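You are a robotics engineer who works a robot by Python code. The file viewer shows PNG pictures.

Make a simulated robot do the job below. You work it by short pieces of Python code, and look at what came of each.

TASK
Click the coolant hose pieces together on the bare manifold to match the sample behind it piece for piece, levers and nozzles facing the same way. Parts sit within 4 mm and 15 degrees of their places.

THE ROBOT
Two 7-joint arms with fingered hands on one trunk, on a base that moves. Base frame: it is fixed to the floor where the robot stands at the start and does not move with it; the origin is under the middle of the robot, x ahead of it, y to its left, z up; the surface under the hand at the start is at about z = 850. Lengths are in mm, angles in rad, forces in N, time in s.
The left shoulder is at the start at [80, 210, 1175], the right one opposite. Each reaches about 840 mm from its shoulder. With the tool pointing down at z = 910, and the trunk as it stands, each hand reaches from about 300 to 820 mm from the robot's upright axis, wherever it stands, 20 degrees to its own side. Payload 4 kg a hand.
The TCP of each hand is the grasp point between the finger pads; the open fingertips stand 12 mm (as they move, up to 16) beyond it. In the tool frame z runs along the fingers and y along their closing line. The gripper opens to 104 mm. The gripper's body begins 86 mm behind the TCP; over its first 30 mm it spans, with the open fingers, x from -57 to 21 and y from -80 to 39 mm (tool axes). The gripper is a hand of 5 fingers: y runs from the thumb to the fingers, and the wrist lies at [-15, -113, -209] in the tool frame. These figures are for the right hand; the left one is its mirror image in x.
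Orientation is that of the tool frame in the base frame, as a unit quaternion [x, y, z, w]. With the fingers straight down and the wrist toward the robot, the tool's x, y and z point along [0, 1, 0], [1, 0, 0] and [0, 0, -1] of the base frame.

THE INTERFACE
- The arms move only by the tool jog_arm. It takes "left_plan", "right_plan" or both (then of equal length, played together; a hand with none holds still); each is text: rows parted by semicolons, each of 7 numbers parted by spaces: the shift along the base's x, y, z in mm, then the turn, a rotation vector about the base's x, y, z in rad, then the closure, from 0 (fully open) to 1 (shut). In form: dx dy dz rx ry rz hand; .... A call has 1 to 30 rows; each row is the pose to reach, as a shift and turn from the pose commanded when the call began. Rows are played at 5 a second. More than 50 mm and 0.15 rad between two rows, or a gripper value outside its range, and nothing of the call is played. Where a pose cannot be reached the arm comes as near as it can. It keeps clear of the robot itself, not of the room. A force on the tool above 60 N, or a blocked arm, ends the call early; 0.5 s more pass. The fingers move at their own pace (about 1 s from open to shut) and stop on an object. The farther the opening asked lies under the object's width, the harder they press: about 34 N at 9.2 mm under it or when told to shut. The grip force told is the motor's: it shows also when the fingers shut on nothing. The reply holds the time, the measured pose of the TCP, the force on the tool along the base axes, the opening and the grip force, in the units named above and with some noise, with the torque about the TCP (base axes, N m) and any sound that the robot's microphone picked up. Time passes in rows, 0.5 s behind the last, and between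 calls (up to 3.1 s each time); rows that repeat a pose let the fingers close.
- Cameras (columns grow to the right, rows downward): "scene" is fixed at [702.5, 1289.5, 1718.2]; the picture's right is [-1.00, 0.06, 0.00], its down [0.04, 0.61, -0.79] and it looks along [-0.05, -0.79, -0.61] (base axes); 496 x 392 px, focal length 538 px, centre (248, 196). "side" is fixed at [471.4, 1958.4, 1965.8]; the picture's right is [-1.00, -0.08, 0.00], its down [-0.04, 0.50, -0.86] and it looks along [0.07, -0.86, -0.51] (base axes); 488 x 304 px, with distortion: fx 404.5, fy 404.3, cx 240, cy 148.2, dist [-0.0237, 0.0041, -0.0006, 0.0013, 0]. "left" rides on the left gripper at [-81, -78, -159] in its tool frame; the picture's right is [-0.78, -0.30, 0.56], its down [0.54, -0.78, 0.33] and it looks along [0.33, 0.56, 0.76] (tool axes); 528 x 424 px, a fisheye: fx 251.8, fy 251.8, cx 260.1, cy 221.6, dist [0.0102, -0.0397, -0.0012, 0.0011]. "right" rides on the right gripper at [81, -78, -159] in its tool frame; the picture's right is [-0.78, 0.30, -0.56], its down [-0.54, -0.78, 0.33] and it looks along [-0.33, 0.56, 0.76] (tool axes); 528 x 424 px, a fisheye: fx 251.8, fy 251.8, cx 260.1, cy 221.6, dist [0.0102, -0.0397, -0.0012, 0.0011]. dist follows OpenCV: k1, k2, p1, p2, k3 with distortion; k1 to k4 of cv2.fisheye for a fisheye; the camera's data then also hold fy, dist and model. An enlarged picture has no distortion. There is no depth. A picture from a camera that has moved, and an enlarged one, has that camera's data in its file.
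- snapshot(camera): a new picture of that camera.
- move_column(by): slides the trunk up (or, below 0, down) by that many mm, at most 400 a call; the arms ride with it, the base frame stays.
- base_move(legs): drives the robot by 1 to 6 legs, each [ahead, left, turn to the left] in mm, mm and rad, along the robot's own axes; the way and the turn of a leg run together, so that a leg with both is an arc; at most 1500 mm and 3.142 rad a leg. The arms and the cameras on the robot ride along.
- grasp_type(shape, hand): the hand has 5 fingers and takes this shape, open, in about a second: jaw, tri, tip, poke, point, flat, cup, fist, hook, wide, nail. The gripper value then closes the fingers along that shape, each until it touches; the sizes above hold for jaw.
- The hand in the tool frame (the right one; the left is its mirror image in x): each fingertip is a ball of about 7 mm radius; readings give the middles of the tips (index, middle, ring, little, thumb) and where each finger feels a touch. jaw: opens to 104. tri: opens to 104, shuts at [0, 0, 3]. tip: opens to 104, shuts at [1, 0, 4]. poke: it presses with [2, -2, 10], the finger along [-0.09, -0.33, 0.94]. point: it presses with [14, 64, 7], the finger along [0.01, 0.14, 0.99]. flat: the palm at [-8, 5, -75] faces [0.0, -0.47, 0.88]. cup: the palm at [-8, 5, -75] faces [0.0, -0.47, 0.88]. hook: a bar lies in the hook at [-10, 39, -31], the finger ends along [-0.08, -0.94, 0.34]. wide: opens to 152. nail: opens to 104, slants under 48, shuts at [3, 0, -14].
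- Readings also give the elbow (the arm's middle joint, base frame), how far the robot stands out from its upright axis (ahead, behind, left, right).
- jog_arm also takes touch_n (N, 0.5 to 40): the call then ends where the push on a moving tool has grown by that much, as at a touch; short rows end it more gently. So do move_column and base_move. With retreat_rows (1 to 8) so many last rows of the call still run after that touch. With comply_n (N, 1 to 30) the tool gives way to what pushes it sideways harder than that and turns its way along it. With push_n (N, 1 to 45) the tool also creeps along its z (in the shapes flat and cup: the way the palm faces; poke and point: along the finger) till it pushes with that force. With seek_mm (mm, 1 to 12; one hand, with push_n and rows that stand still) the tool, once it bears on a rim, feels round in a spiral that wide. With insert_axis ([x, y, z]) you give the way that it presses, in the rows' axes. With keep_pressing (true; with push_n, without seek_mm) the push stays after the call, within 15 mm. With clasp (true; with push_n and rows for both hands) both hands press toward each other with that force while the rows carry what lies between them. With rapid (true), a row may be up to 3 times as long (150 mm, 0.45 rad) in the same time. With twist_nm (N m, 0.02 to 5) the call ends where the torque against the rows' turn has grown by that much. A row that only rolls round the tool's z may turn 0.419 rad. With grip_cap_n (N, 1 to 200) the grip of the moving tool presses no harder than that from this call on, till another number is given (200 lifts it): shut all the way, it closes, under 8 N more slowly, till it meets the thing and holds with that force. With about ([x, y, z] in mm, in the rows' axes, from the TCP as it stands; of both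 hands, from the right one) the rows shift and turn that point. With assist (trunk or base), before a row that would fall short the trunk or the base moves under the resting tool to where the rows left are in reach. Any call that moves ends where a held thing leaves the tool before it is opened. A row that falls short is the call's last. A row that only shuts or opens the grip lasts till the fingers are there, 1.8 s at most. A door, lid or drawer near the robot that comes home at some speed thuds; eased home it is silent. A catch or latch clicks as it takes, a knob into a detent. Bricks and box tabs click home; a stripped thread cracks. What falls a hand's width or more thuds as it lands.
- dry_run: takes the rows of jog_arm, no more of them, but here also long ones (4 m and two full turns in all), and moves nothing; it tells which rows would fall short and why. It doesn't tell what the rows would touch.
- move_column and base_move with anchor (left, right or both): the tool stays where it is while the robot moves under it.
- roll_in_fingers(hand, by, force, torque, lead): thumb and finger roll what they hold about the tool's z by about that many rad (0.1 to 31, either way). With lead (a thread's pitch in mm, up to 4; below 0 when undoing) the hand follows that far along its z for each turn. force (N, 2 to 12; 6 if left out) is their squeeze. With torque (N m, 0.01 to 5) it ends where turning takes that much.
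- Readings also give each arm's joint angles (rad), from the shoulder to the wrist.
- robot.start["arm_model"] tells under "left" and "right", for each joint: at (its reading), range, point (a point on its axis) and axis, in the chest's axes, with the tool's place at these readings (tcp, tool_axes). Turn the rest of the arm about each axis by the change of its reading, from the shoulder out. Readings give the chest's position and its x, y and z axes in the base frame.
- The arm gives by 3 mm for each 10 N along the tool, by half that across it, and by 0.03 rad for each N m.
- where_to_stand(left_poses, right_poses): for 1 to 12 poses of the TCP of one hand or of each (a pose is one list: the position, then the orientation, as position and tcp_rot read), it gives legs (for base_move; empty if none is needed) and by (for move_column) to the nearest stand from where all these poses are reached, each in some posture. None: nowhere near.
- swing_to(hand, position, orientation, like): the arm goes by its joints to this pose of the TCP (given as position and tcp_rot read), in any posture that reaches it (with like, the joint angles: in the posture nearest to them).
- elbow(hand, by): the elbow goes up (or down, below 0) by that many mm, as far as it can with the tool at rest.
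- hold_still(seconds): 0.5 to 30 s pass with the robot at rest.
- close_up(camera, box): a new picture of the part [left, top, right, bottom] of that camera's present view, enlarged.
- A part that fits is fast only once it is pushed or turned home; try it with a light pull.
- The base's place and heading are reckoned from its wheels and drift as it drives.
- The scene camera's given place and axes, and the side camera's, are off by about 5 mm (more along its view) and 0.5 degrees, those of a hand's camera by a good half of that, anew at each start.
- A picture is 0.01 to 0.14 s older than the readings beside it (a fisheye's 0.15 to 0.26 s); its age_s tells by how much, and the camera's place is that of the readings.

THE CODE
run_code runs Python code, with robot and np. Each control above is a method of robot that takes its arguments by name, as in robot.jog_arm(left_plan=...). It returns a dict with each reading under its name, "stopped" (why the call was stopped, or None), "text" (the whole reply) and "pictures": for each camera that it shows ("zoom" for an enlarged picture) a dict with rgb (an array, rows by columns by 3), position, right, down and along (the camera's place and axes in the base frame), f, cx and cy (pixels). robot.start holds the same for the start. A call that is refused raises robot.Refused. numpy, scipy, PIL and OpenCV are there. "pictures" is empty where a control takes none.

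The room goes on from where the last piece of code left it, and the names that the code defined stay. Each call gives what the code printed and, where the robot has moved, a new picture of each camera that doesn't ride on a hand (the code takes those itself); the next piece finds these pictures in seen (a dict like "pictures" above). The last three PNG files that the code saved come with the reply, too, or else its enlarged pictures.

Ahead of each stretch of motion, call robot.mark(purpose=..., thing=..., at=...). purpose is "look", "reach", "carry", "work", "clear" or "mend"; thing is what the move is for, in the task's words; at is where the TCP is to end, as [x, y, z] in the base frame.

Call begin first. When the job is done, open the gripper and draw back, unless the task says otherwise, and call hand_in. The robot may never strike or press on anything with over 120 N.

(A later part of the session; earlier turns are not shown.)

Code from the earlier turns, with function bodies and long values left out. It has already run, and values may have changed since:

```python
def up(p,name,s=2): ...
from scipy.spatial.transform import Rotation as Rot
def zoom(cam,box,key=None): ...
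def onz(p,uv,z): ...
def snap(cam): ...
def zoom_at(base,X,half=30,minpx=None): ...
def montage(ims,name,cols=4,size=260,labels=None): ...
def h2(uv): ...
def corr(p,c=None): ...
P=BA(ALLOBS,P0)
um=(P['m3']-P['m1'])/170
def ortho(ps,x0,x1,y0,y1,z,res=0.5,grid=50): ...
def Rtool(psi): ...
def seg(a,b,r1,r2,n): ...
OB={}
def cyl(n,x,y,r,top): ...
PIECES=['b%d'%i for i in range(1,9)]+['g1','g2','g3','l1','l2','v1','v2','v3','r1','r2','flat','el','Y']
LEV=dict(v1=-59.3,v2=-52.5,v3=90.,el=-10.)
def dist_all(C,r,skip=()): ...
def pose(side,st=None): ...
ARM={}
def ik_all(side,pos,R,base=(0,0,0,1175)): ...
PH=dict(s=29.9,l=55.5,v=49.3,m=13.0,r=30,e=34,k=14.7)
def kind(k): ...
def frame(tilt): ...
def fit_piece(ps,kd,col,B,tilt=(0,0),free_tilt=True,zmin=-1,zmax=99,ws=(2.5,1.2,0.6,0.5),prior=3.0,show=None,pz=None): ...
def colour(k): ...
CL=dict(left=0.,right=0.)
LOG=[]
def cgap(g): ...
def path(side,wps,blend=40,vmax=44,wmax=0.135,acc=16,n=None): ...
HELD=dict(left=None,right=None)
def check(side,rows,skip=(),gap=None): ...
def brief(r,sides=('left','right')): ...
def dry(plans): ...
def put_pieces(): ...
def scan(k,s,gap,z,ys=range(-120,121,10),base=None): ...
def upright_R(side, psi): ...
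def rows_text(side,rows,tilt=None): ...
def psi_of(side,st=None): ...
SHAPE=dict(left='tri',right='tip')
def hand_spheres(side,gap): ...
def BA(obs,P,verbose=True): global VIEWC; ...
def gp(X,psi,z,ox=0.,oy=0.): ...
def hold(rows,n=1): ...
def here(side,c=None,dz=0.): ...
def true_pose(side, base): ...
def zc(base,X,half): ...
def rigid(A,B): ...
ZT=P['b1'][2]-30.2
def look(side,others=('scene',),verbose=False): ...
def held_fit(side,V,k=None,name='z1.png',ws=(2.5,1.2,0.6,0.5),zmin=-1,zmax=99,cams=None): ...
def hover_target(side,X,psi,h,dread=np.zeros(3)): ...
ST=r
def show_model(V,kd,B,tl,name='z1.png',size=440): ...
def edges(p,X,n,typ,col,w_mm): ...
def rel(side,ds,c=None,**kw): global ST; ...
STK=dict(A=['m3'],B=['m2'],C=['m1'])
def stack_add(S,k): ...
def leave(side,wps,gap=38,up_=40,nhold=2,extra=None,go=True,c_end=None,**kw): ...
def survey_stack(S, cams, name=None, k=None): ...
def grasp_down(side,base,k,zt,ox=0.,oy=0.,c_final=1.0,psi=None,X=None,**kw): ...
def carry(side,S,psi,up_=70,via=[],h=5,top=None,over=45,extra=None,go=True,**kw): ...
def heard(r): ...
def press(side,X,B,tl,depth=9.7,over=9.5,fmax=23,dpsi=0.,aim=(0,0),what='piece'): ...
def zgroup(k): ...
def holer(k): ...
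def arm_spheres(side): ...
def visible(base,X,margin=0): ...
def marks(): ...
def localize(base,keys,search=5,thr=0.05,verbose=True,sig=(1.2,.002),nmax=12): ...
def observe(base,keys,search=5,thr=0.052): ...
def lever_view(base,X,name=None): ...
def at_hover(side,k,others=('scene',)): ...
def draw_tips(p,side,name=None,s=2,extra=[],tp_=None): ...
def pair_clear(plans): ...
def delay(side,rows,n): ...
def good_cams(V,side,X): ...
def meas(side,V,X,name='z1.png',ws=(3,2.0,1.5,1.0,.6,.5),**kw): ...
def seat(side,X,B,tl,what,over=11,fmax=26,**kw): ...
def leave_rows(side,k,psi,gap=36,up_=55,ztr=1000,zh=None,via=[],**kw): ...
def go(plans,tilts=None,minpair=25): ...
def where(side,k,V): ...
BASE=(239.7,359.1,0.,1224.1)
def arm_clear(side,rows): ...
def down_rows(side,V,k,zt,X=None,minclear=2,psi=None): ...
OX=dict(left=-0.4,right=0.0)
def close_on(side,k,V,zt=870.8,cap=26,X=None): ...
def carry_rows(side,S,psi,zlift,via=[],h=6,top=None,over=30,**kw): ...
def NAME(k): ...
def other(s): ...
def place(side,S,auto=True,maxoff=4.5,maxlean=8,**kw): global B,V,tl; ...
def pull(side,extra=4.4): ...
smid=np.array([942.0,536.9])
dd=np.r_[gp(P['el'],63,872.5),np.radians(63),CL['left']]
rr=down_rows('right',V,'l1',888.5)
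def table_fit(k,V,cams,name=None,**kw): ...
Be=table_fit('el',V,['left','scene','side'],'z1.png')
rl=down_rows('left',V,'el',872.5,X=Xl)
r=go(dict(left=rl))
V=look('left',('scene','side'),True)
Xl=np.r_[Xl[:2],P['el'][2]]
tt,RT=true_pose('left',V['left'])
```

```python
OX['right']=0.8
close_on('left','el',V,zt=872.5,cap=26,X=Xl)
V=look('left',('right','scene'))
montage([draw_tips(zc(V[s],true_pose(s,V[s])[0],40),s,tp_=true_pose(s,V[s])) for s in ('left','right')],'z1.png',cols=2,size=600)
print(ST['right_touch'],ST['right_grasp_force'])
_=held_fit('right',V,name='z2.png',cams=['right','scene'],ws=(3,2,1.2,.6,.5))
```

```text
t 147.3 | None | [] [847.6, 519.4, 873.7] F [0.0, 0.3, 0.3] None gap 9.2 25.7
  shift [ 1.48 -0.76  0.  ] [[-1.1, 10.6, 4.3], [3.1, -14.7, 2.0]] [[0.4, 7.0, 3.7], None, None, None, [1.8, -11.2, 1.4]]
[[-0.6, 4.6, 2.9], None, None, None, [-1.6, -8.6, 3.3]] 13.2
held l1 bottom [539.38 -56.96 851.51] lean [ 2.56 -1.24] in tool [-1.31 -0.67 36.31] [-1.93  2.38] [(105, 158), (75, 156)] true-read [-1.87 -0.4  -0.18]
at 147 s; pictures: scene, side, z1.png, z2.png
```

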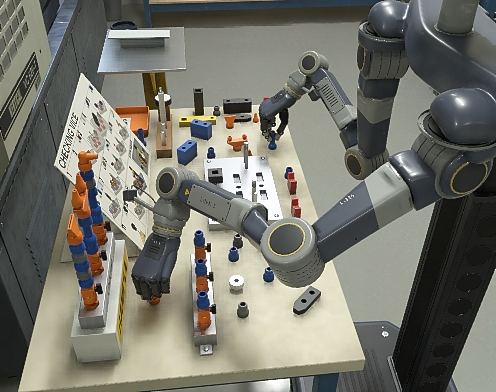

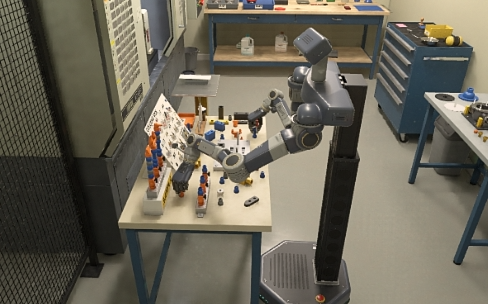

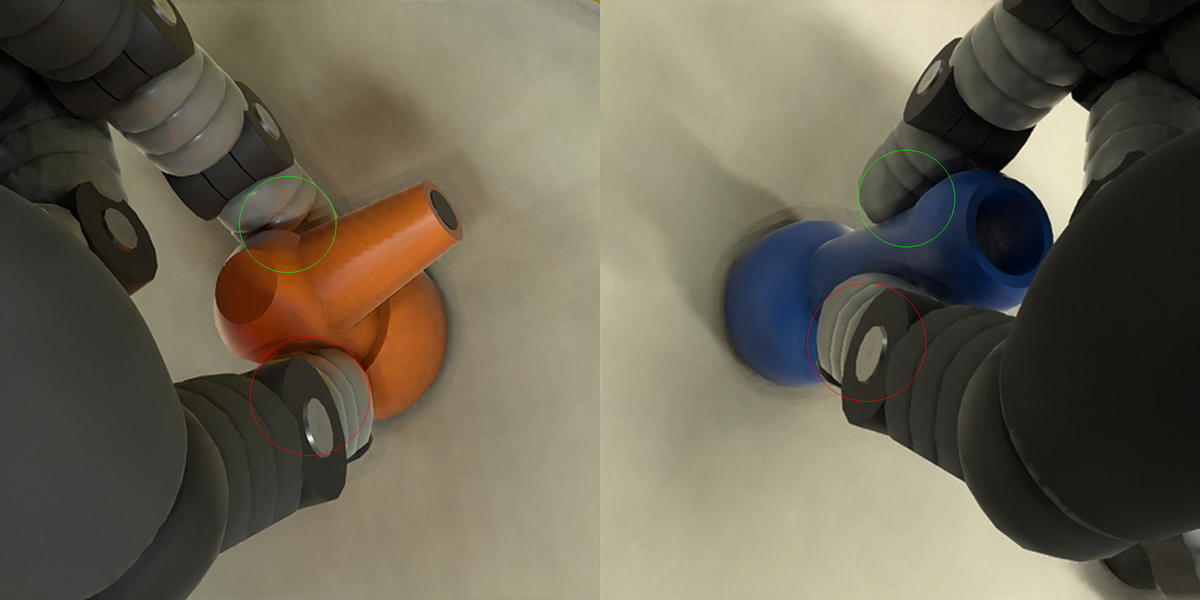

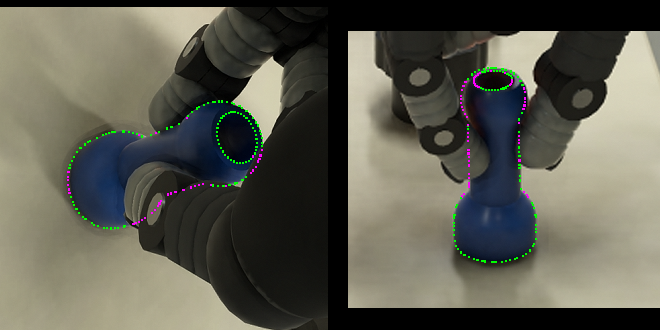

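```python
t,R=pose('left'); HELD['left']=('el',23,20)
rl=path('left',[(np.r_[t[:2],1030],28,None,50),([640,620,1020],-65,None,60),([590,630,935],-98,None)],acc=16,vmax=47,wmax=0.143); print(check('left',rl),arm_clear('left',rl),len(rl))
rr,tr=carry_rows('right','C',20,1045,over=35); n=len(rr); rr=delay('right',rr,max(0,min(30-n,9)))
go(dict(left=rl,right=rr),dict(right=np.r_[tr[:2],24])); print(ST['left_touch'],ST['right_touch'])
ok=place('right','C',auto=False)
```

```text
((np.float64(19.7), 'ped', 1), (np.float64(31.2), 'SA_', 12)) ((73, 'SC_'), array([ 342.,  827., 1073.])) 23
right carry ((np.float64(31.5), 'SC_', 19), (np.float64(3.8), 'SC_', 22)) ((76, 'st1'), array([ 586.,  126., 1092.])) 23
pair 108.3 ['every row is in reach']
t 151.3 stopped stopped in row 18 (right hand): the held thing left the tool; the commanded pose is now the measured one ["left joints allow a turn about the tool's z of: [2.793, -2.967]", "right joints allow a turn about the tool's z of: [1.222, -3.142]", 'heard: thud', 'stopped in row 18 (right hand): the held thing left the tool; the commanded pose is now the measured one']
  left [654.1, 612.6, 1020.4] psi -57.7 lean [-0.36  0.01] F [-0.5, 0.3, 0.0] T [0.01, 0.01, 0.01] gap 8.7 grip 26.2 elbow [358.6, 847.5, 1112.8] q [ 1.35  1.2  -1.26  1.88  1.64 -1.4  -0.56]
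  right [610.9, 125.5, 1046.9] psi 13.5 lean [-1.74  0.94] F [1.2, 0.2, -0.8] T [0.01, 0.01, -0.01] gap 0.1 grip 20.7 elbow [370.7, -79.0, 1041.2] q [ 1.26  0.95 -1.04  2.35  1.01 -1.77  0.41]
Traceback (most recent call last):
  File "code76", line 5, in <module>
    go(dict(left=rl,right=rr),dict(right=np.r_[tr[:2],24])); print(ST['left_touch'],ST['right_touch'])
                                                                                    ~~^^^^^^^^^^^^^^^
KeyError: 'right_touch'
at 152 s; pictures: scene, side
```

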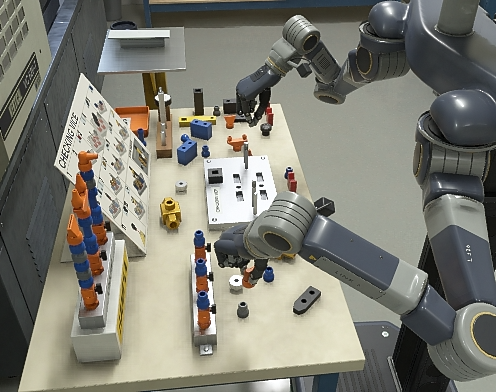

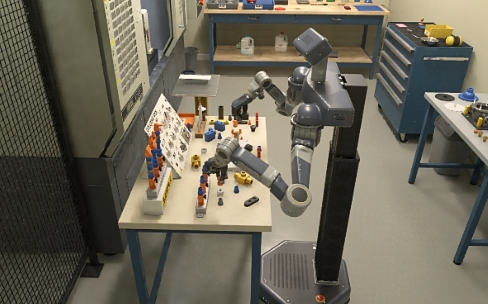

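```python
HELD['right']=None; CL['right']=1.0
bs=snap('scene'); br=snap('right'); bl=snap('left')
up(zoom('scene',[160,95,320,220]),'z1.png'); up(br,'z2.png'); up(zoom_at(bl,pose('left')[0],40),'z3.png',1); print(ST['left_touch'],ST['left_fingertips'])
_=observe(bs,[k for k in marks() if visible(corr(bs),P[k])],search=6)
```

```text
[[-1.3, 6.5, 4.7], None, None, None, [-1.4, -11.3, 3.3]] [[-1.1, 10.6, 4.3], [7.8, -1.8, -58.7], [26.2, -3.9, -65.9], [37.0, -4.8, -71.1], [-0.7, -14.8, 3.0]]
scene b4 [-0.42  0.22] 0.053 | scene b8 [-0.02  0.01] 0.06 | scene g2 [-0.05  0.05] 0.059 | scene g3 [-0.05  0.07] 0.06 | scene l2 [-0.03  0.06] 0.06 | scene r2 [-0.03  0.03] 0.06 | scene Ya [-0.08  0.15] 0.059 | scene Yb [-0.07  0.11] 0.06 | scene tC2 [-0.   -0.09] 0.06 | scene tB2 [-0.09 -0.11] 0.059 | scene tA2 [-0.07  0.03] 0.06 | scene xbr1 [-0.13  0.35] 0.06 | scene xbb2a [-0.12  0.5 ] 0.06 | scene xcl2 [-0.05  0.21] 0.06 | scene xcl1 [-0.16  0.32] 0.06 | scene xbb1b [-0.09  0.63] 0.06 | scene xbb2b [-0.2  0.5] 0.06 | scene xph1 [0.1  0.13] 0.06 | scene xwn [-0.15  0.23] 0.059 | scene xbb1a [-0.15  0.48] 0.06 | scene xgn [-0.22  0.31] 0.059 | scene xph2 [-0.03  0.11] 0.06 |
at 152 s; pictures: z1.png, z2.png, z3.png
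```

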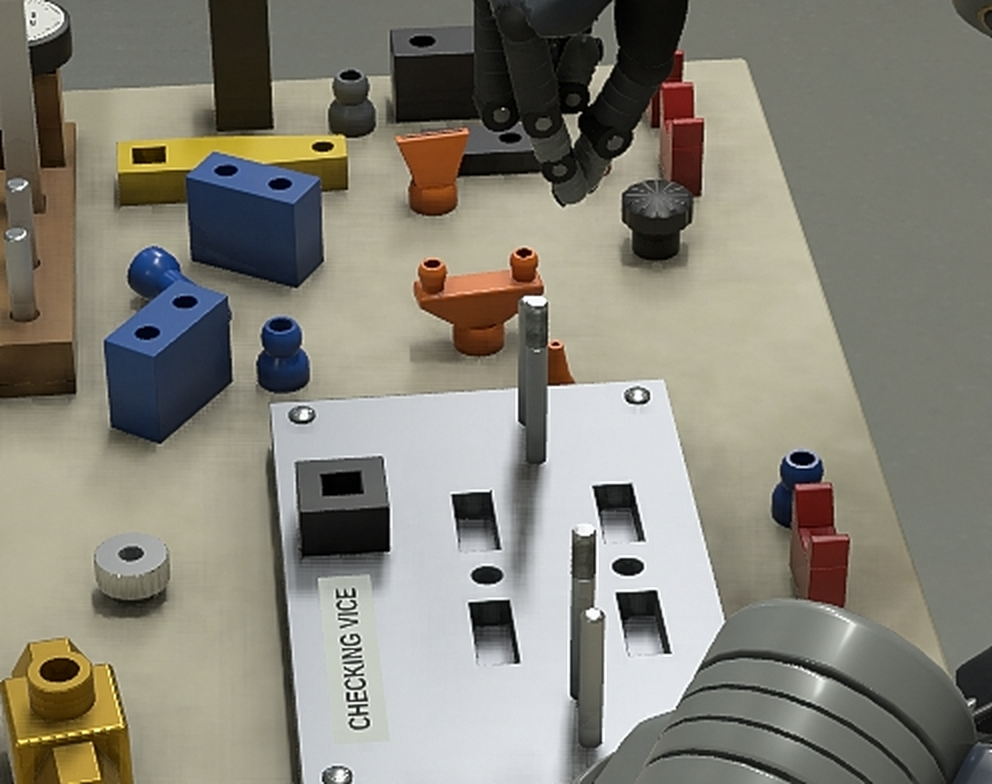

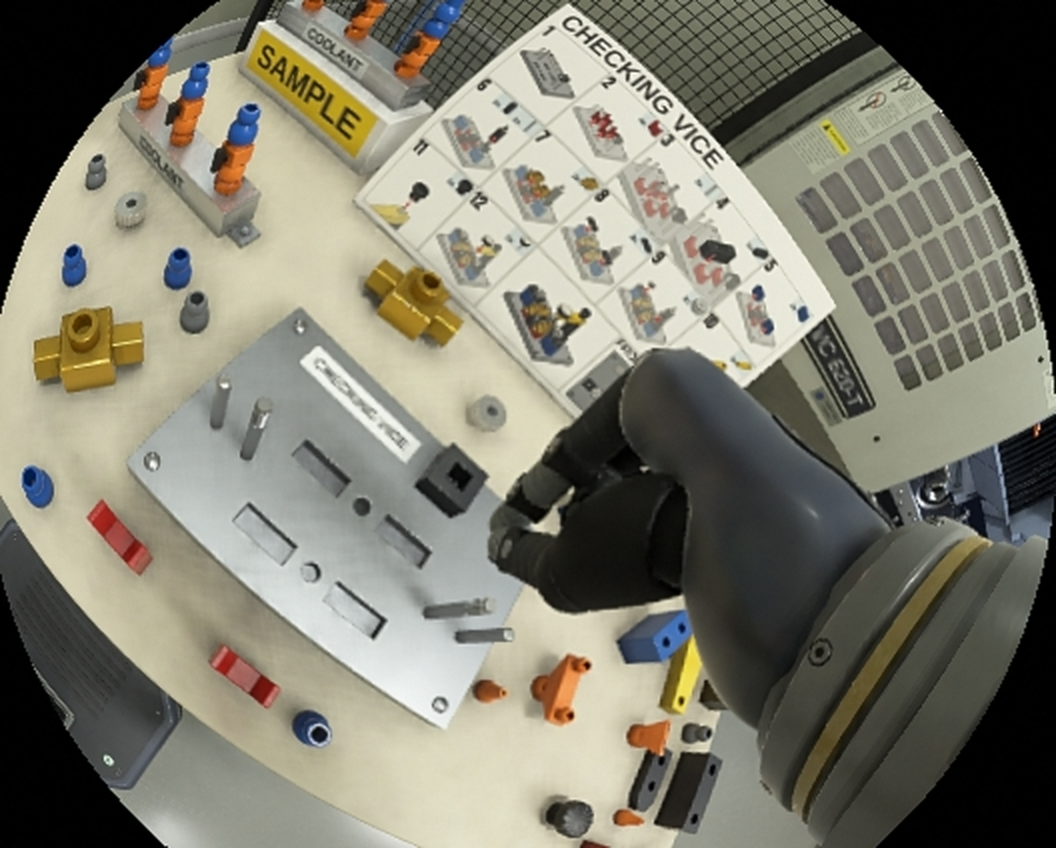

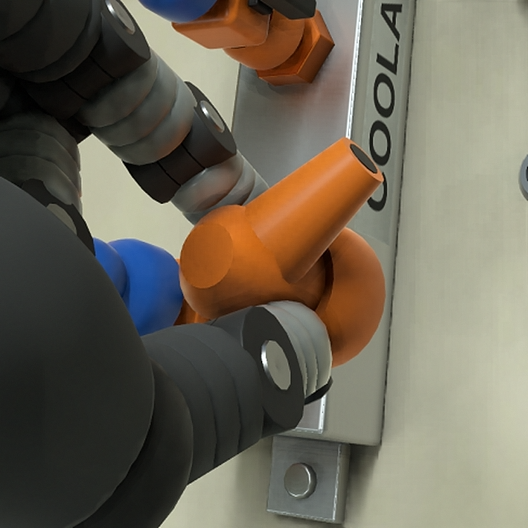

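```python
V=look('left',('scene','side'),True); B,tl=held_fit('left',V,ws=(3,2,1.2,.6,.5),cams=good_cams(V,'left',pose('left')[0]-[0,0,18]))
spot=np.array([600,625,ZT]); tcp,tl=hover_target('left',spot,-65,7)
rows=hold(path('left',[(tcp+[0,0,80],-65,None,40),(tcp,-65,None)],vmax=34,acc=12),2); print(check('left',rows),arm_clear('left',rows),np.degrees(tl))
```

```text
loc left [ 1.73 -0.64 -0.02 -0.32 -1.26  0.61] {'tB2': 0.04, 'xcl1': 0.26, 'g2': 0.04, 'xcl2': 0.1, 'b4': 0.05, 'tC2': 0.1, 'xwn': 0.19, 'b3': 0.05, 'g1': 0.04, 'b6': 0.06, 'xbr1': 0.19, 'xph2': 0.03}
held el bottom [652.12 614.71 996.76] lean [ 1.05 -0.57] in tool [ 1.29 -2.88 22.77] [0.8  1.24] [(78, 125), (65, 122), (77, 118)] true-read [-1.65 -0.99 -0.87]
((np.float64(44.1), 'g2', 7), (np.float64(50.7), 'clamp1', 9)) ((184, 'SA_'), array([ 278.,  805., 1042.])) [-1.25  0.79]
at 152 s; pictures: z1.png
```

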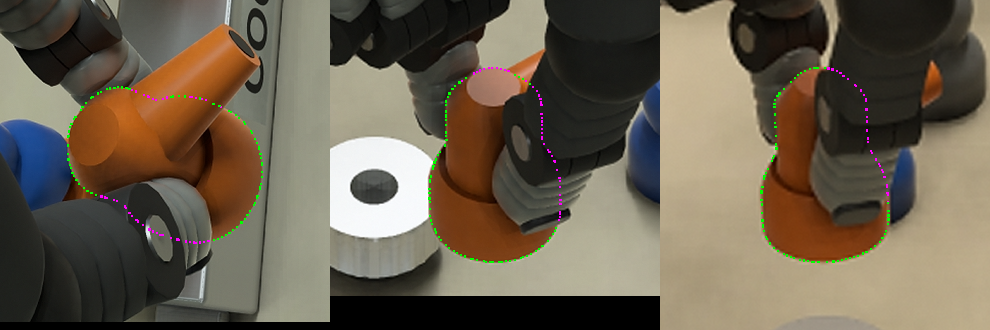

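```python
def set_down(side,spot,psi,over=80,gap=38):
    tcp,tl=hover_target(side,spot,psi,4)
    rows=path(side,[(tcp+[0,0,over],psi,None,40),(tcp,psi,None)],vmax=36,acc=12)
    r=go({side:rows},{side:np.r_[tl,4]}); assert r['stopped'] is None
    r=rel(side,[(0,0,-z) for z in (2,4,6,8,10)],touch_n=2.5)
    r=rel(side,[(0,0,0)]*2,[0.82,cgap(gap)])
robot.mark(purpose='mend',thing='angled nozzle: stand it in front while the long piece is recovered',at=list(tcp-[0,0,7]))
set_down('left',spot,-65); HELD['left']=None
P['el']=np.r_[spot[:2],P['el'][2]]
V=look('left',('scene','side')); Be=table_fit('el',V,['left','scene','side'],'z1.png',ws=(4,2.5,1.2,.6)); P['el'][:2]=Be[:2]
_=lever_view(V['left'],np.r_[Be[:2],875],'z2.png')
up(zoom('side',[195,115,245,150]),'z3.png')
```

```text
pair 402.5 ['every row is in reach']
t 153.9 stopped None ["left joints allow a turn about the tool's z of: [2.793, -2.793]"]
  left [602.0, 622.5, 875.3] psi -64.9 lean [-1.12  0.81] F [0.2, -0.5, -0.7] T [0.0, -0.02, 0.01] gap 8.7 grip 25.4 elbow [273.0, 798.6, 1034.1] q [ 1.68  0.89 -1.66  1.87  1.44 -1.3  -1.01]
t 155.1 | stopped in row 4 (left hand): the force on the tool changed by as much as was asked; the commanded pose now lies on the row's line, as far along as the tool got | [] [601.2, 621.5, 873.6] F [-0.1, 0.0, 0.9] None gap 8.7 26.1
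t 157.0 | None | [] [601.2, 621.5, 873.1] F [1.0, -0.6, 0.3] [-0.01, -0.18, 0.6] gap 40.0 0.0
el fit [597.56 623.83 850.34] [-2.44 -1.17  0.01] [(70, 125), (66, 122), (56, 117)]
at 157 s; pictures: scene, side, z1.png, z2.png, z3.png
```

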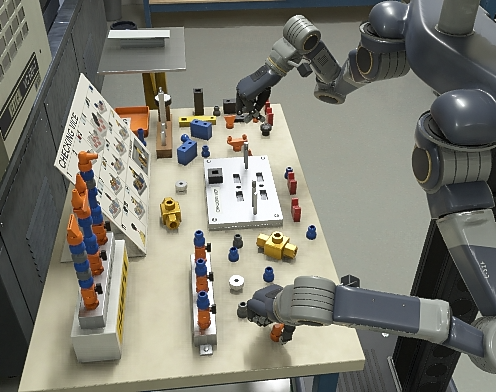

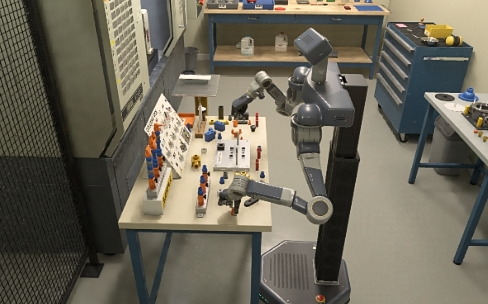

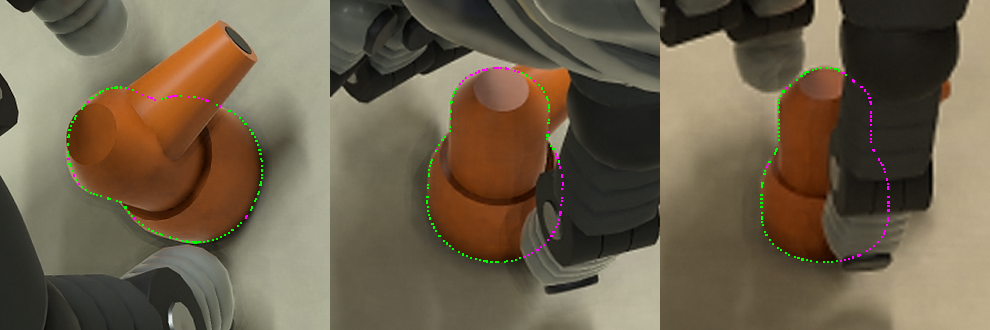

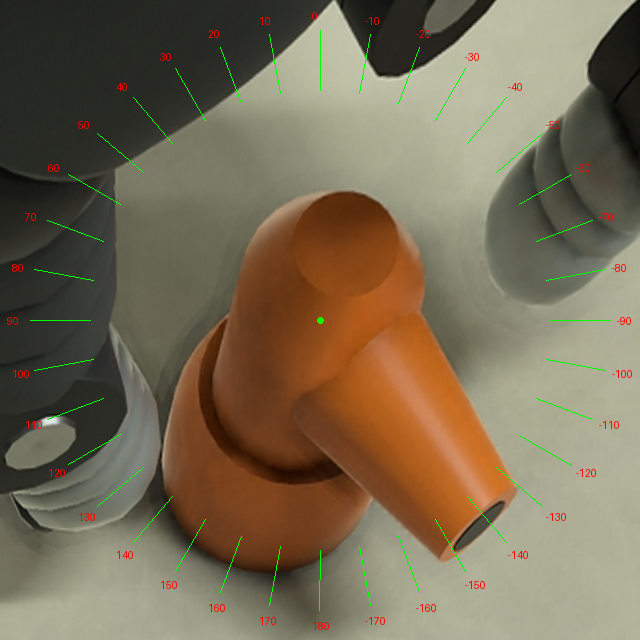

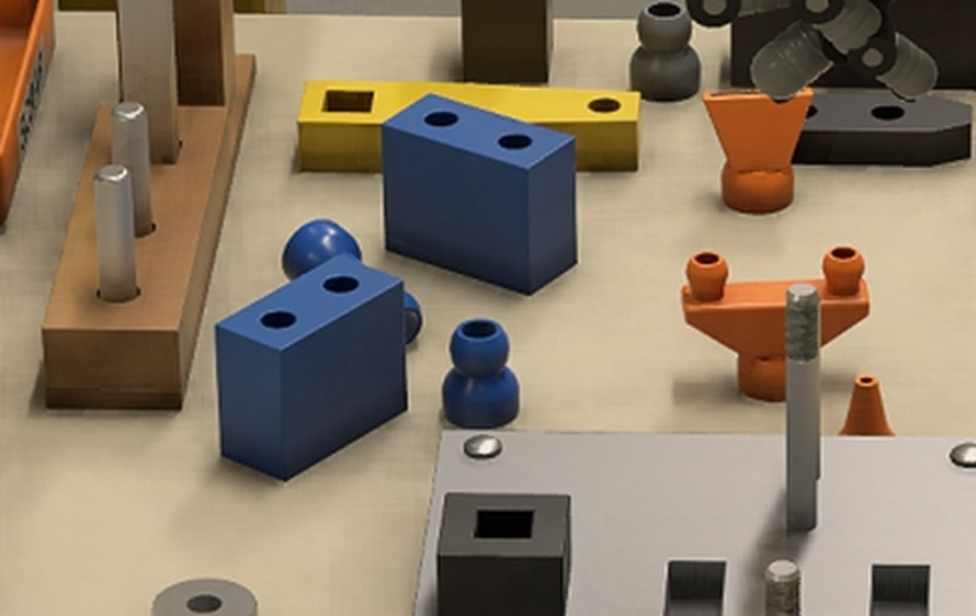

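```python
LEV['el']=-142.; PIECES.append('el'); put_pieces()
pd_=corr(zoom('side',[195,115,245,150])); ps_=corr(zoom('scene',[175,125,230,170])); up(ps_,'z1.png')
print('socket',onz(pd_,h2((322,256)),862.5),'ball',onz(pd_,h2((398,315)),860))
def Rlevel(phi,tilt=90):
    # tool y level at azimuth phi-90, tool x raised by 'tilt' degrees
    R=Rtool(np.radians(phi-90)); return Rot.from_rotvec(-R[:,1]*np.radians(tilt)).as_matrix()@R if (Rot.from_rotvec(-R[:,1]*0.1).as_matrix()@R)[2,0]>0 else Rot.from_rotvec(R[:,1]*np.radians(tilt)).as_matrix()@R
print(Rlevel(60))
def clearR(side,pos,R,gap,skip=()):
    S=hand_spheres(side,gap); d=dist_all(S[:,:3]@R.T+pos,S[:,3],skip); n=min(d,key=d.get); return round(d[n],1),n
SHAPE['right']='tri'
for S in 'CB':
  for phi in range(20,131,15):
    R=Rlevel(phi); pos=P[STK[S][-1]]+[0,0,20.3]-R@[0,0,3]; o,d=ik_all('right',pos,R,BASE)
    if o is None: print(S,phi,'far'); continue
    Q,m,E,_=o; mm=m.min(1); ok=mm>0.1
    print(S,phi,clearR('right',pos,R,16),'margin %.2f'%mm.max(),'elbow z range',(E[ok,2].min().round(),E[ok,2].max().round()) if ok.any() else None,'best',Q[mm.argmax()],E[mm.argmax()].round())
SHAPE['right']='tip'
```

```text
socket [ 799.88 -107.87  862.5 ] ball [770.03 -73.78 860.  ]
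[[ 0.    0.87  0.5 ]
 [ 0.   -0.5   0.87]
 [ 1.   -0.   -0.  ]]
C 20 (np.float64(5.8), 'SC_') margin 0.25 elbow z range (np.float64(1123.0), np.float64(1202.0)) best [-1.62  1.37  2.29  1.3   2.31 -0.88 -2.07] [ 288.  445. 1178.]
C 35 (np.float64(5.8), 'SC_') margin 0.22 elbow z range (np.float64(1046.0), np.float64(1207.0)) best [-0.03  1.03 -1.97  1.51 -0.47 -1.78 -2.76] [ 578.  138. 1076.]
C 50 (np.float64(5.8), 'SC_') margin 0.37 elbow z range (np.float64(1038.0), np.float64(1200.0)) best [ 0.14  1.16 -2.17  1.63 -0.54 -1.54 -2.63] [ 590.   94. 1114.]
C 65 (np.float64(5.8), 'SC_') margin 0.60 elbow z range (np.float64(924.0), np.float64(1197.0)) best [ 0.68  0.05 -1.27  1.66 -0.79 -0.16  2.4 ] [311. 129. 924.]
C 80 (np.float64(-26.3), 'st4') margin 0.97 elbow z range (np.float64(924.0), np.float64(1198.0)) best [ 0.84  0.41 -1.57  1.6   0.79 -0.03  1.19] [382.  46. 949.]
C 95 (np.float64(-8.9), 'st4') margin 1.12 elbow z range (np.float64(927.0), np.float64(1207.0)) best [ 0.47  0.31 -0.88  1.44  1.7  -0.61  0.13] [380. 100. 934.]
C 110 (np.float64(5.8), 'SC_') margin 1.02 elbow z range (np.float64(941.0), np.float64(1203.0)) best [ 0.29  0.47 -0.67  1.21  1.84 -0.94  0.03] [431. 102. 950.]
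C 125 (np.float64(5.8), 'SC_') margin 0.80 elbow z range (np.float64(971.0), np.float64(1192.0)) best [ 0.21  0.71 -0.73  0.89  2.07 -1.2  -0.11] [495.  97. 988.]
B 20 (np.float64(5.8), 'SB_') margin 0.30 elbow z range (np.float64(1025.0), np.float64(1193.0)) best [-1.55  1.35  2.27  0.95  2.44 -1.08 -2.34] [ 307.  445. 1171.]
B 35 (np.float64(5.8), 'SB_') margin 0.26 elbow z range (np.float64(1044.0), np.float64(1204.0)) best [-1.61  1.38  2.3   1.23  2.03 -0.82 -1.94] [ 291.  446. 1181.]
B 50 (np.float64(4.5), 'SC_') margin 0.42 elbow z range (np.float64(1045.0), np.float64(1207.0)) best [-0.22  1.23 -2.12  1.41 -0.29 -1.59 -2.57] [ 599.  194. 1133.]
B 65 (np.float64(-3.8), 'SClever') margin 0.43 elbow z range (np.float64(925.0), np.float64(1203.0)) best [ 0.02  1.21 -2.13  1.49 -0.58 -1.26 -2.56] [ 600.  127. 1127.]
B 80 (np.float64(-16.0), 'SC') margin 1.09 elbow z range (np.float64(926.0), np.float64(1208.0)) best [-0.01  0.25 -0.72  1.47  0.32 -0.09  1.42] [375. 137. 930.]
B 95 (np.float64(-11.2), 'SC') margin 1.21 elbow z range (np.float64(932.0), np.float64(1202.0)) best [-0.02  0.34 -0.57  1.35  1.6  -0.44  0.16] [400. 140. 936.]
B 110 (np.float64(1.6), 'SC') margin 1.10 elbow z range (np.float64(947.0), np.float64(1200.0)) best [-0.12  0.48 -0.36  1.13  1.71 -0.83  0.03] [439. 157. 950.]
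B 125 (np.float64(5.8), 'SB_') margin 0.77 elbow z range (np.float64(980.0), np.float64(1183.0)) best [-0.03  0.74 -0.63  0.8   2.05 -1.06 -0.13] [508. 144. 992.]
at 157 s; pictures: z1.png
```

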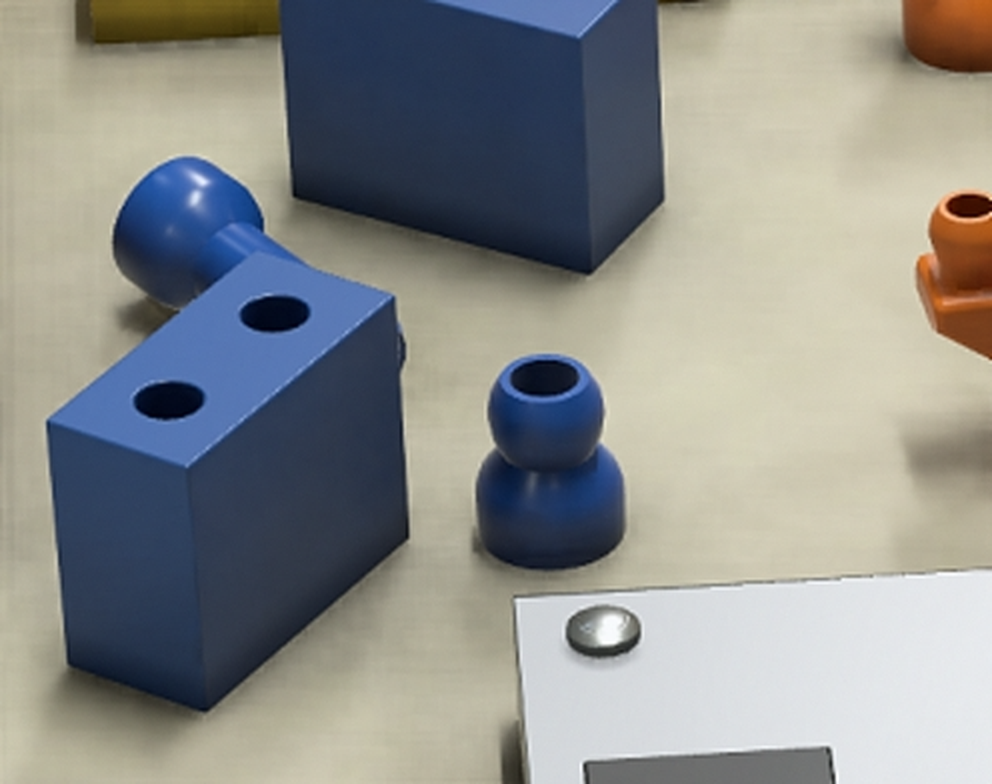

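```python
robot.mark(purpose='mend',thing='fallen long blue piece',at=[785,-91,864])
r=robot.grasp_type(shape='tri',hand='right'); ST=r; CL['right']=0.; SHAPE['right']='tri'
rows=hold(path('right',[([740,-30,1035],30,cgap(32),60),([785,-91,985],41,cgap(32),25),([785,-91,935],41,cgap(32))],acc=14,vmax=36),3); print(check('right',rows),arm_clear('right',rows))
r=go(dict(right=rows))
V=look('right',('scene','side'),True); tt,RT=true_pose('right',V['right']); print(tt)
p=zc(V['right'],np.array([785,-91,861.]),62); up(p,'z1.png')
ortho([p],720,850,-160,-20,861,res=0.14,grid=10).save('z2.png')
```

```text
((np.float64(20.5), 'post', 14), (999, '', 0)) ((148, 'post'), array([ 431.,  -87., 1077.]))
pair 449.6 ['every row is in reach']
t 161.4 stopped None ["right joints allow a turn about the tool's z of: [3.316, -0.698]"]
  right [784.8, -92.7, 934.2] psi 41.0 lean [-0.16  0.2 ] F [0.8, 0.9, 0.3] T [0.03, 0.0, 0.02] gap 32.6 grip 0.0 elbow [430.3, -87.5, 1075.2] q [ 1.08  1.1  -0.91  0.95  1.36 -1.43 -1.06]
loc right [-1.04  0.46 -1.34  0.03 -1.22  0.56] {'Ya': 0.07, 'Yb': 0.1, 'xbb2b': 0.17, 'xbb2a': 0.11, 'xbb1b': 0.3, 'r2': 0.02, 'xbb1a': 0.16, 'xph1': 0.06, 'xgn': 0.21, 'xbr1': 0.13}
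[783.26 -92.97 934.62]
at 161 s; pictures: scene, side, z1.png, z2.png
```

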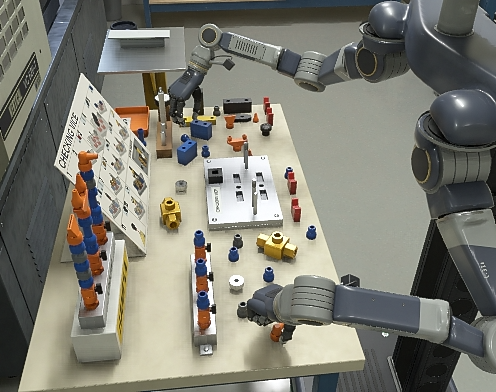

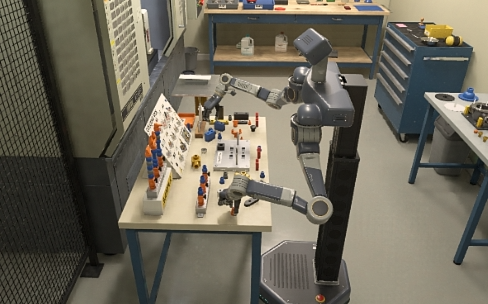

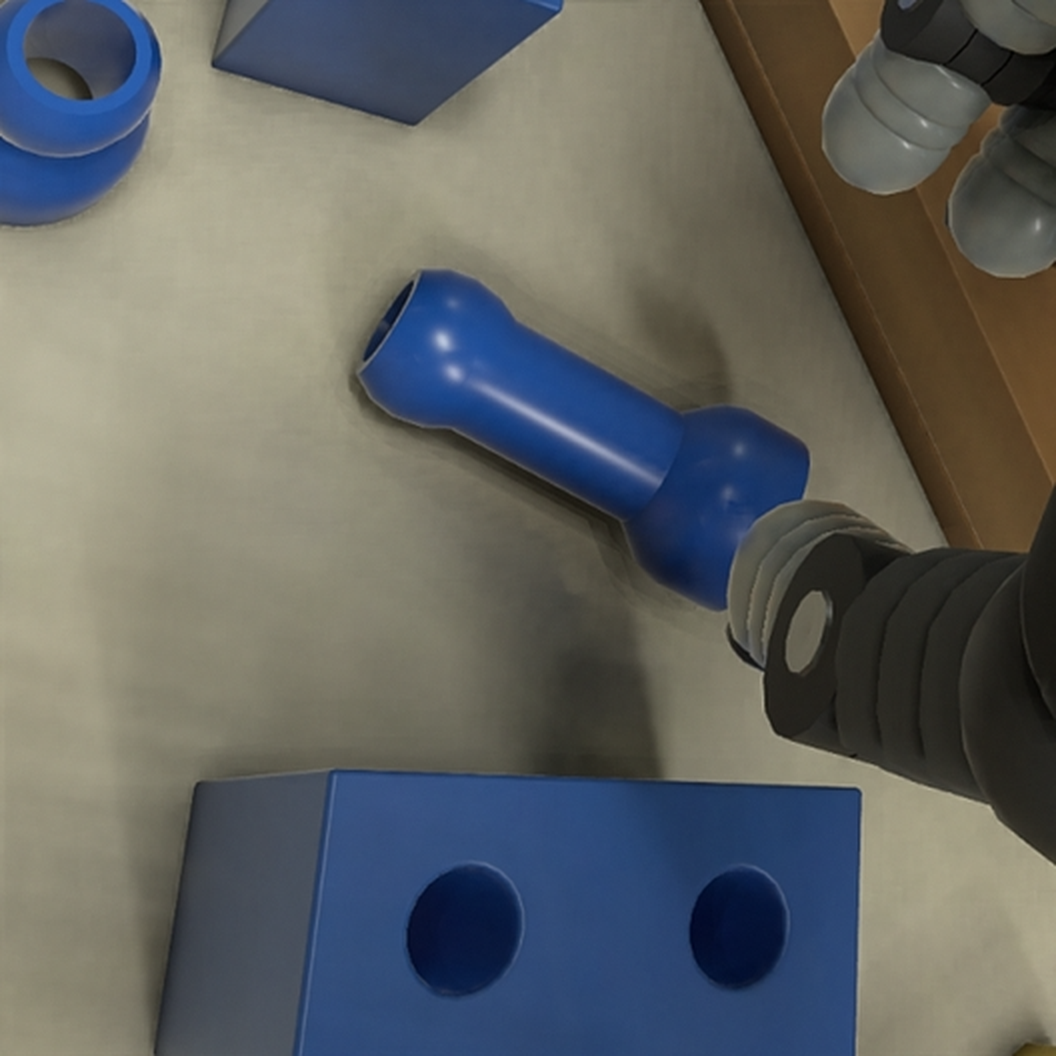

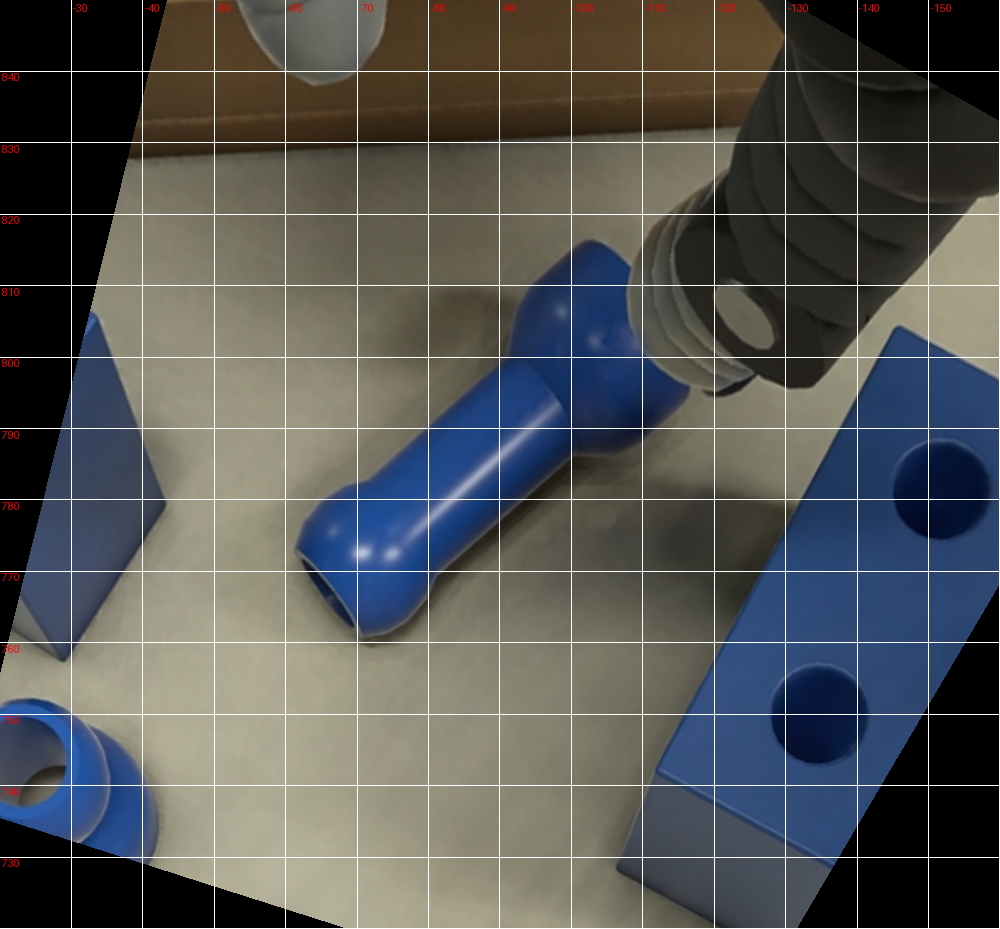

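```python
a=np.radians(131.2); sh=[]
Bl,tl,q=fit_piece([zc(V['right'],np.array([787,-87,861.]),44),zc(V['scene'],np.array([787,-87,861.]),44)],'l','b',np.array([804.5,-108,862.8]),tilt=np.radians(93.3)*np.array([np.cos(a),np.sin(a)]),show=sh)
axl=frame(tl)[:,2]; print(Bl,axl,np.degrees(np.arctan2(axl[1],axl[0])),np.degrees(np.arcsin(axl[2])),q); montage(sh,'z1.png',cols=2,size=330)
Xp=Bl+axl*30; print('pinch',Xp)
def Rpick(roll):
    x=axl; y=np.cross([0,0,-1.],x); y/=np.linalg.norm(y); z=np.cross(x,y); R=np.c_[x,y,z]
    return Rot.from_rotvec(x*np.radians(roll)).as_matrix()@R
for roll in (0,4,-4,-7):
  R=Rpick(roll)
  for gap,oy in ((28,0),(26,0),(28,2),(24,0)):
    pos=Xp-R@[0,-oy,2.8]; S=hand_spheres('right',gap); C=S[:,:3]@R.T+pos
    d=dist_all(C,S[:,3]); print(roll,'top leans',(-R[:2,2]).round(2),gap,oy,sorted((round(float(v),1),k) for k,v in d.items())[:3],'lowest',(C[:,2]-S[:,3]).min().round(1))
```

```text
[ 803.08 -108.32  863.64] [-0.65  0.76 -0.06] 130.35591959493496 -3.3812163444519805 [(96, 155), (64, 158)]
pinch [783.69 -85.5  861.87]
0 top leans [-0.04  0.04] 28 0 [(3.1, 'bb2'), (11.7, 'wood'), (11.8, 'bb1')] lowest 853.0
0 top leans [-0.04  0.04] 26 0 [(3.4, 'bb2'), (11.8, 'bb1'), (12.3, 'wood')] lowest 853.0
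0 top leans [-0.04  0.04] 28 2 [(4.9, 'bb2'), (10.2, 'wood'), (12.4, 'bb1')] lowest 853.0
0 top leans [-0.04  0.04] 24 0 [(3.7, 'bb2'), (11.7, 'bb1'), (12.9, 'wood')] lowest 853.0
4 top leans [0.02 0.09] 28 0 [(5.6, 'bb2'), (10.0, 'wood'), (12.4, 'bb1')] lowest 851.5
4 top leans [0.02 0.09] 26 0 [(6.0, 'bb2'), (10.6, 'wood'), (12.3, 'bb1')] lowest 851.6
4 top leans [0.02 0.09] 28 2 [(7.4, 'bb2'), (8.4, 'wood'), (12.9, 'bb1')] lowest 851.4
4 top leans [0.02 0.09] 24 0 [(6.4, 'bb2'), (11.2, 'wood'), (12.2, 'bb1')] lowest 851.6
-4 top leans [-0.09 -0.  ] 28 0 [(-0.2, 'bb2'), (11.6, 'bb1'), (13.7, 'wood')] lowest 851.5
-4 top leans [-0.09 -0.  ] 26 0 [(0.1, 'bb2'), (11.5, 'bb1'), (14.2, 'wood')] lowest 851.6
-4 top leans [-0.09 -0.  ] 28 2 [(1.3, 'bb2'), (12.1, 'bb1'), (12.3, 'wood')] lowest 851.6
-4 top leans [-0.09 -0.  ] 24 0 [(0.3, 'bb2'), (11.5, 'bb1'), (14.8, 'wood')] lowest 851.6
-7 top leans [-0.13 -0.03] 28 0 [(-3.1, 'bb2'), (11.3, 'bb1'), (15.3, 'wood')] lowest 850.3
-7 top leans [-0.13 -0.03] 26 0 [(-3.0, 'bb2'), (11.3, 'bb1'), (15.8, 'wood')] lowest 850.5
-7 top leans [-0.13 -0.03] 28 2 [(-1.7, 'bb2'), (11.6, 'bb1'), (14.1, 'wood')] lowest 850.6
-7 top leans [-0.13 -0.03] 24 0 [(-2.8, 'bb2'), (11.3, 'bb1'), (16.3, 'wood')] lowest 850.6
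at 161 s; pictures: z1.png
```

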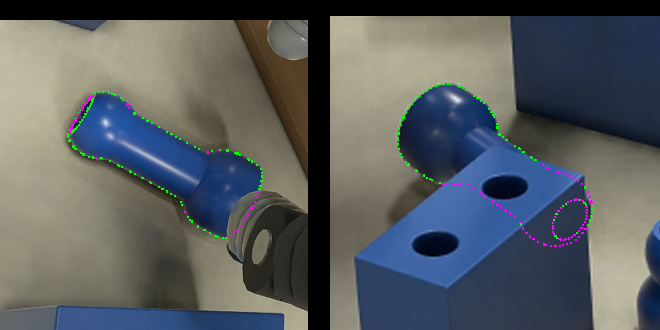

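```python
def pathR(side,wps,vmax=44,wmax=0.13,acc=14):
    t,R=pose(side); K=vmax/wmax; pts=[np.r_[t,0,0,0,CL[side]]]
    for w in wps: pts.append(np.r_[w[0],pts[-1][3:6] if w[1] is None else Rot.from_matrix(w[1]@R.T).as_rotvec()*K,pts[-1][6] if w[2] is None else w[2]])
    ln=lambda d: np.maximum(np.linalg.norm(d[...,:3],axis=-1),np.linalg.norm(d[...,3:6],axis=-1)); D=[pts[0]]
    for i in range(1,len(pts)-1):
        a,b,c=pts[i-1:i+2]; bl_=wps[i-1][3] if len(wps[i-1])>3 else 40
        f1=min(bl_/max(ln(b-a),1e-6),0.5 if i>1 else 0.9); f2=min(bl_/max(ln(c-b),1e-6),0.5 if i<len(pts)-2 else 0.9); p1=b+(a-b)*f1; p2=b+(c-b)*f2
        D+=[(1-s)**2*p1+2*s*(1-s)*b+s*s*p2 for s in np.linspace(0,1,12)]
    D=np.array(D+[pts[-1]]); S=np.r_[0,np.cumsum(ln(np.diff(D,axis=0))+1e-6)]; L=S[-1]
    prof=lambda n: np.minimum(np.minimum(np.arange(1,n+1)-.4,np.arange(n,0,-1)-.5)*acc,vmax); n=1
    while prof(n).sum()<L: n+=1
    v=prof(n); s=np.cumsum(v)/v.sum()*L; o=np.stack([np.interp(s,S,D[:,j]) for j in range(7)],1)
    return [(a[:3],Rot.from_rotvec(a[3:6]/K).as_matrix()@R,a[6]) for a in o]
def textR(side,rows):
    t,R=pose(side); return '; '.join('%.2f %.2f %.2f %.4f %.4f %.4f %.3f'%(*(p-t),*Rot.from_matrix(Q@R.T).as_rotvec(),c) for p,Q,c in rows)
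def checkR(side,rows,skip=(),held=None):
    w=min(((*clearR(side,p,Q,max(103*(1-c),16),skip),i) for i,(p,Q,c) in enumerate(rows)),key=lambda a:a[0])
    q=np.array(ST[side+'_joint angles']); wa=(999,''); mm=9
    for p,Q,c in rows:
        o,d=ik_all(side,p,Q,BASE)
        if o is None: return w,'far'
        Qs,m,Es,_=o; i=(((Qs-q)**2).sum(1)+10*np.maximum(0.05-m.min(1),0)).argmin(); q=Qs[i]; mm=min(mm,m[i].min())
        S=np.array(seg(p+Q@ARM[side]['w'],Es[i],48,52,10)+[np.r_[Es[i],62]]); dd=dist_all(S[:,:3],S[:,3]); n=min(dd,key=dd.get)
        if dd[n]<wa[0]: wa=(round(dd[n]),n)
    return w,wa,Es[i].round(),round(mm,2)
def runR(side,rows,**kw):
    global ST
    r=robot.jog_arm(**{side+'_plan':textR(side,rows)},**kw); ST=r; CL[side]=rows[-1][2]; LOG.append({k:v for k,v in r.items() if k!='pictures'}); brief(r,(side,)); return r
def dryR(side,rows): return [l for l in robot.dry_run(**{side+'_plan':textR(side,rows)})['text'].split('\n') if 'fingertips' not in l]
Xp[2]=861.3; Rp=Rpick(1.5); t,R=pose('right'); off=(tt-t)*0.8; pos=Xp-Rp@[0,-2.5,2.9]-off
rows=pathR('right',[(pos+[0,0,48],Rp,None,8),(pos,Rp,None)],vmax=16,acc=8); rows+=[rows[-1]]; print(checkR('right',rows),dryR('right',rows))
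r=runR('right',rows,touch_n=4); print(r['right_fingertips'],r.get('right_touch'))
r=robot.hold_still(seconds=0.5); ST=r
V=look('right',('scene','side'),True); tt,RT=true_pose('right',V['right']); print('pinch point in tool',RT.T@(Xp-tt),'axis',RT.T@axl)
draw_tips(zc(V['right'],tt,48),'right','z1.png',tp_=(tt,RT),extra=[np.array([Bl,Bl+axl*56])]);
```

```text
((np.float64(6.4), 'bb2', 5), (112, 'post'), array([ 418.,  -73., 1049.]), np.float64(0.61)) ['every row is in reach']
t 164.8 stopped None ["right joints allow a turn about the tool's z of: [3.316, -0.698]"]
  right [785.8, -82.6, 864.1] psi 40.6 lean [-0.56  3.16] F [-0.4, -1.6, 0.7] T [-0.02, 0.01, 0.02] gap 32.6 grip 0.0 elbow [421.4, -70.5, 1048.0] q [ 1.07  0.98 -0.98  0.95  1.29 -1.28 -1.12]
[[8.6, 22.7, 4.8], [-9.7, 23.8, 4.0], [-24.6, -6.9, -55.5], [-35.7, -7.6, -62.0], [0.0, -24.4, 3.0]] [[13.5, 23.9, 11.6], None, None, None, None]
loc right [ 0.58  0.24 -0.28 -0.42 -0.63  0.66] {'Ya': 0.11, 'xbb2b': 0.22, 'xbb1b': 0.17, 'xbb2a': 0.07, 'xbb1a': 0.05, 'xgn': 0.15}
pinch point in tool [-0.19 -3.28  3.48] axis [1.   0.01 0.01]
at 165 s; pictures: scene, side, z1.png
```

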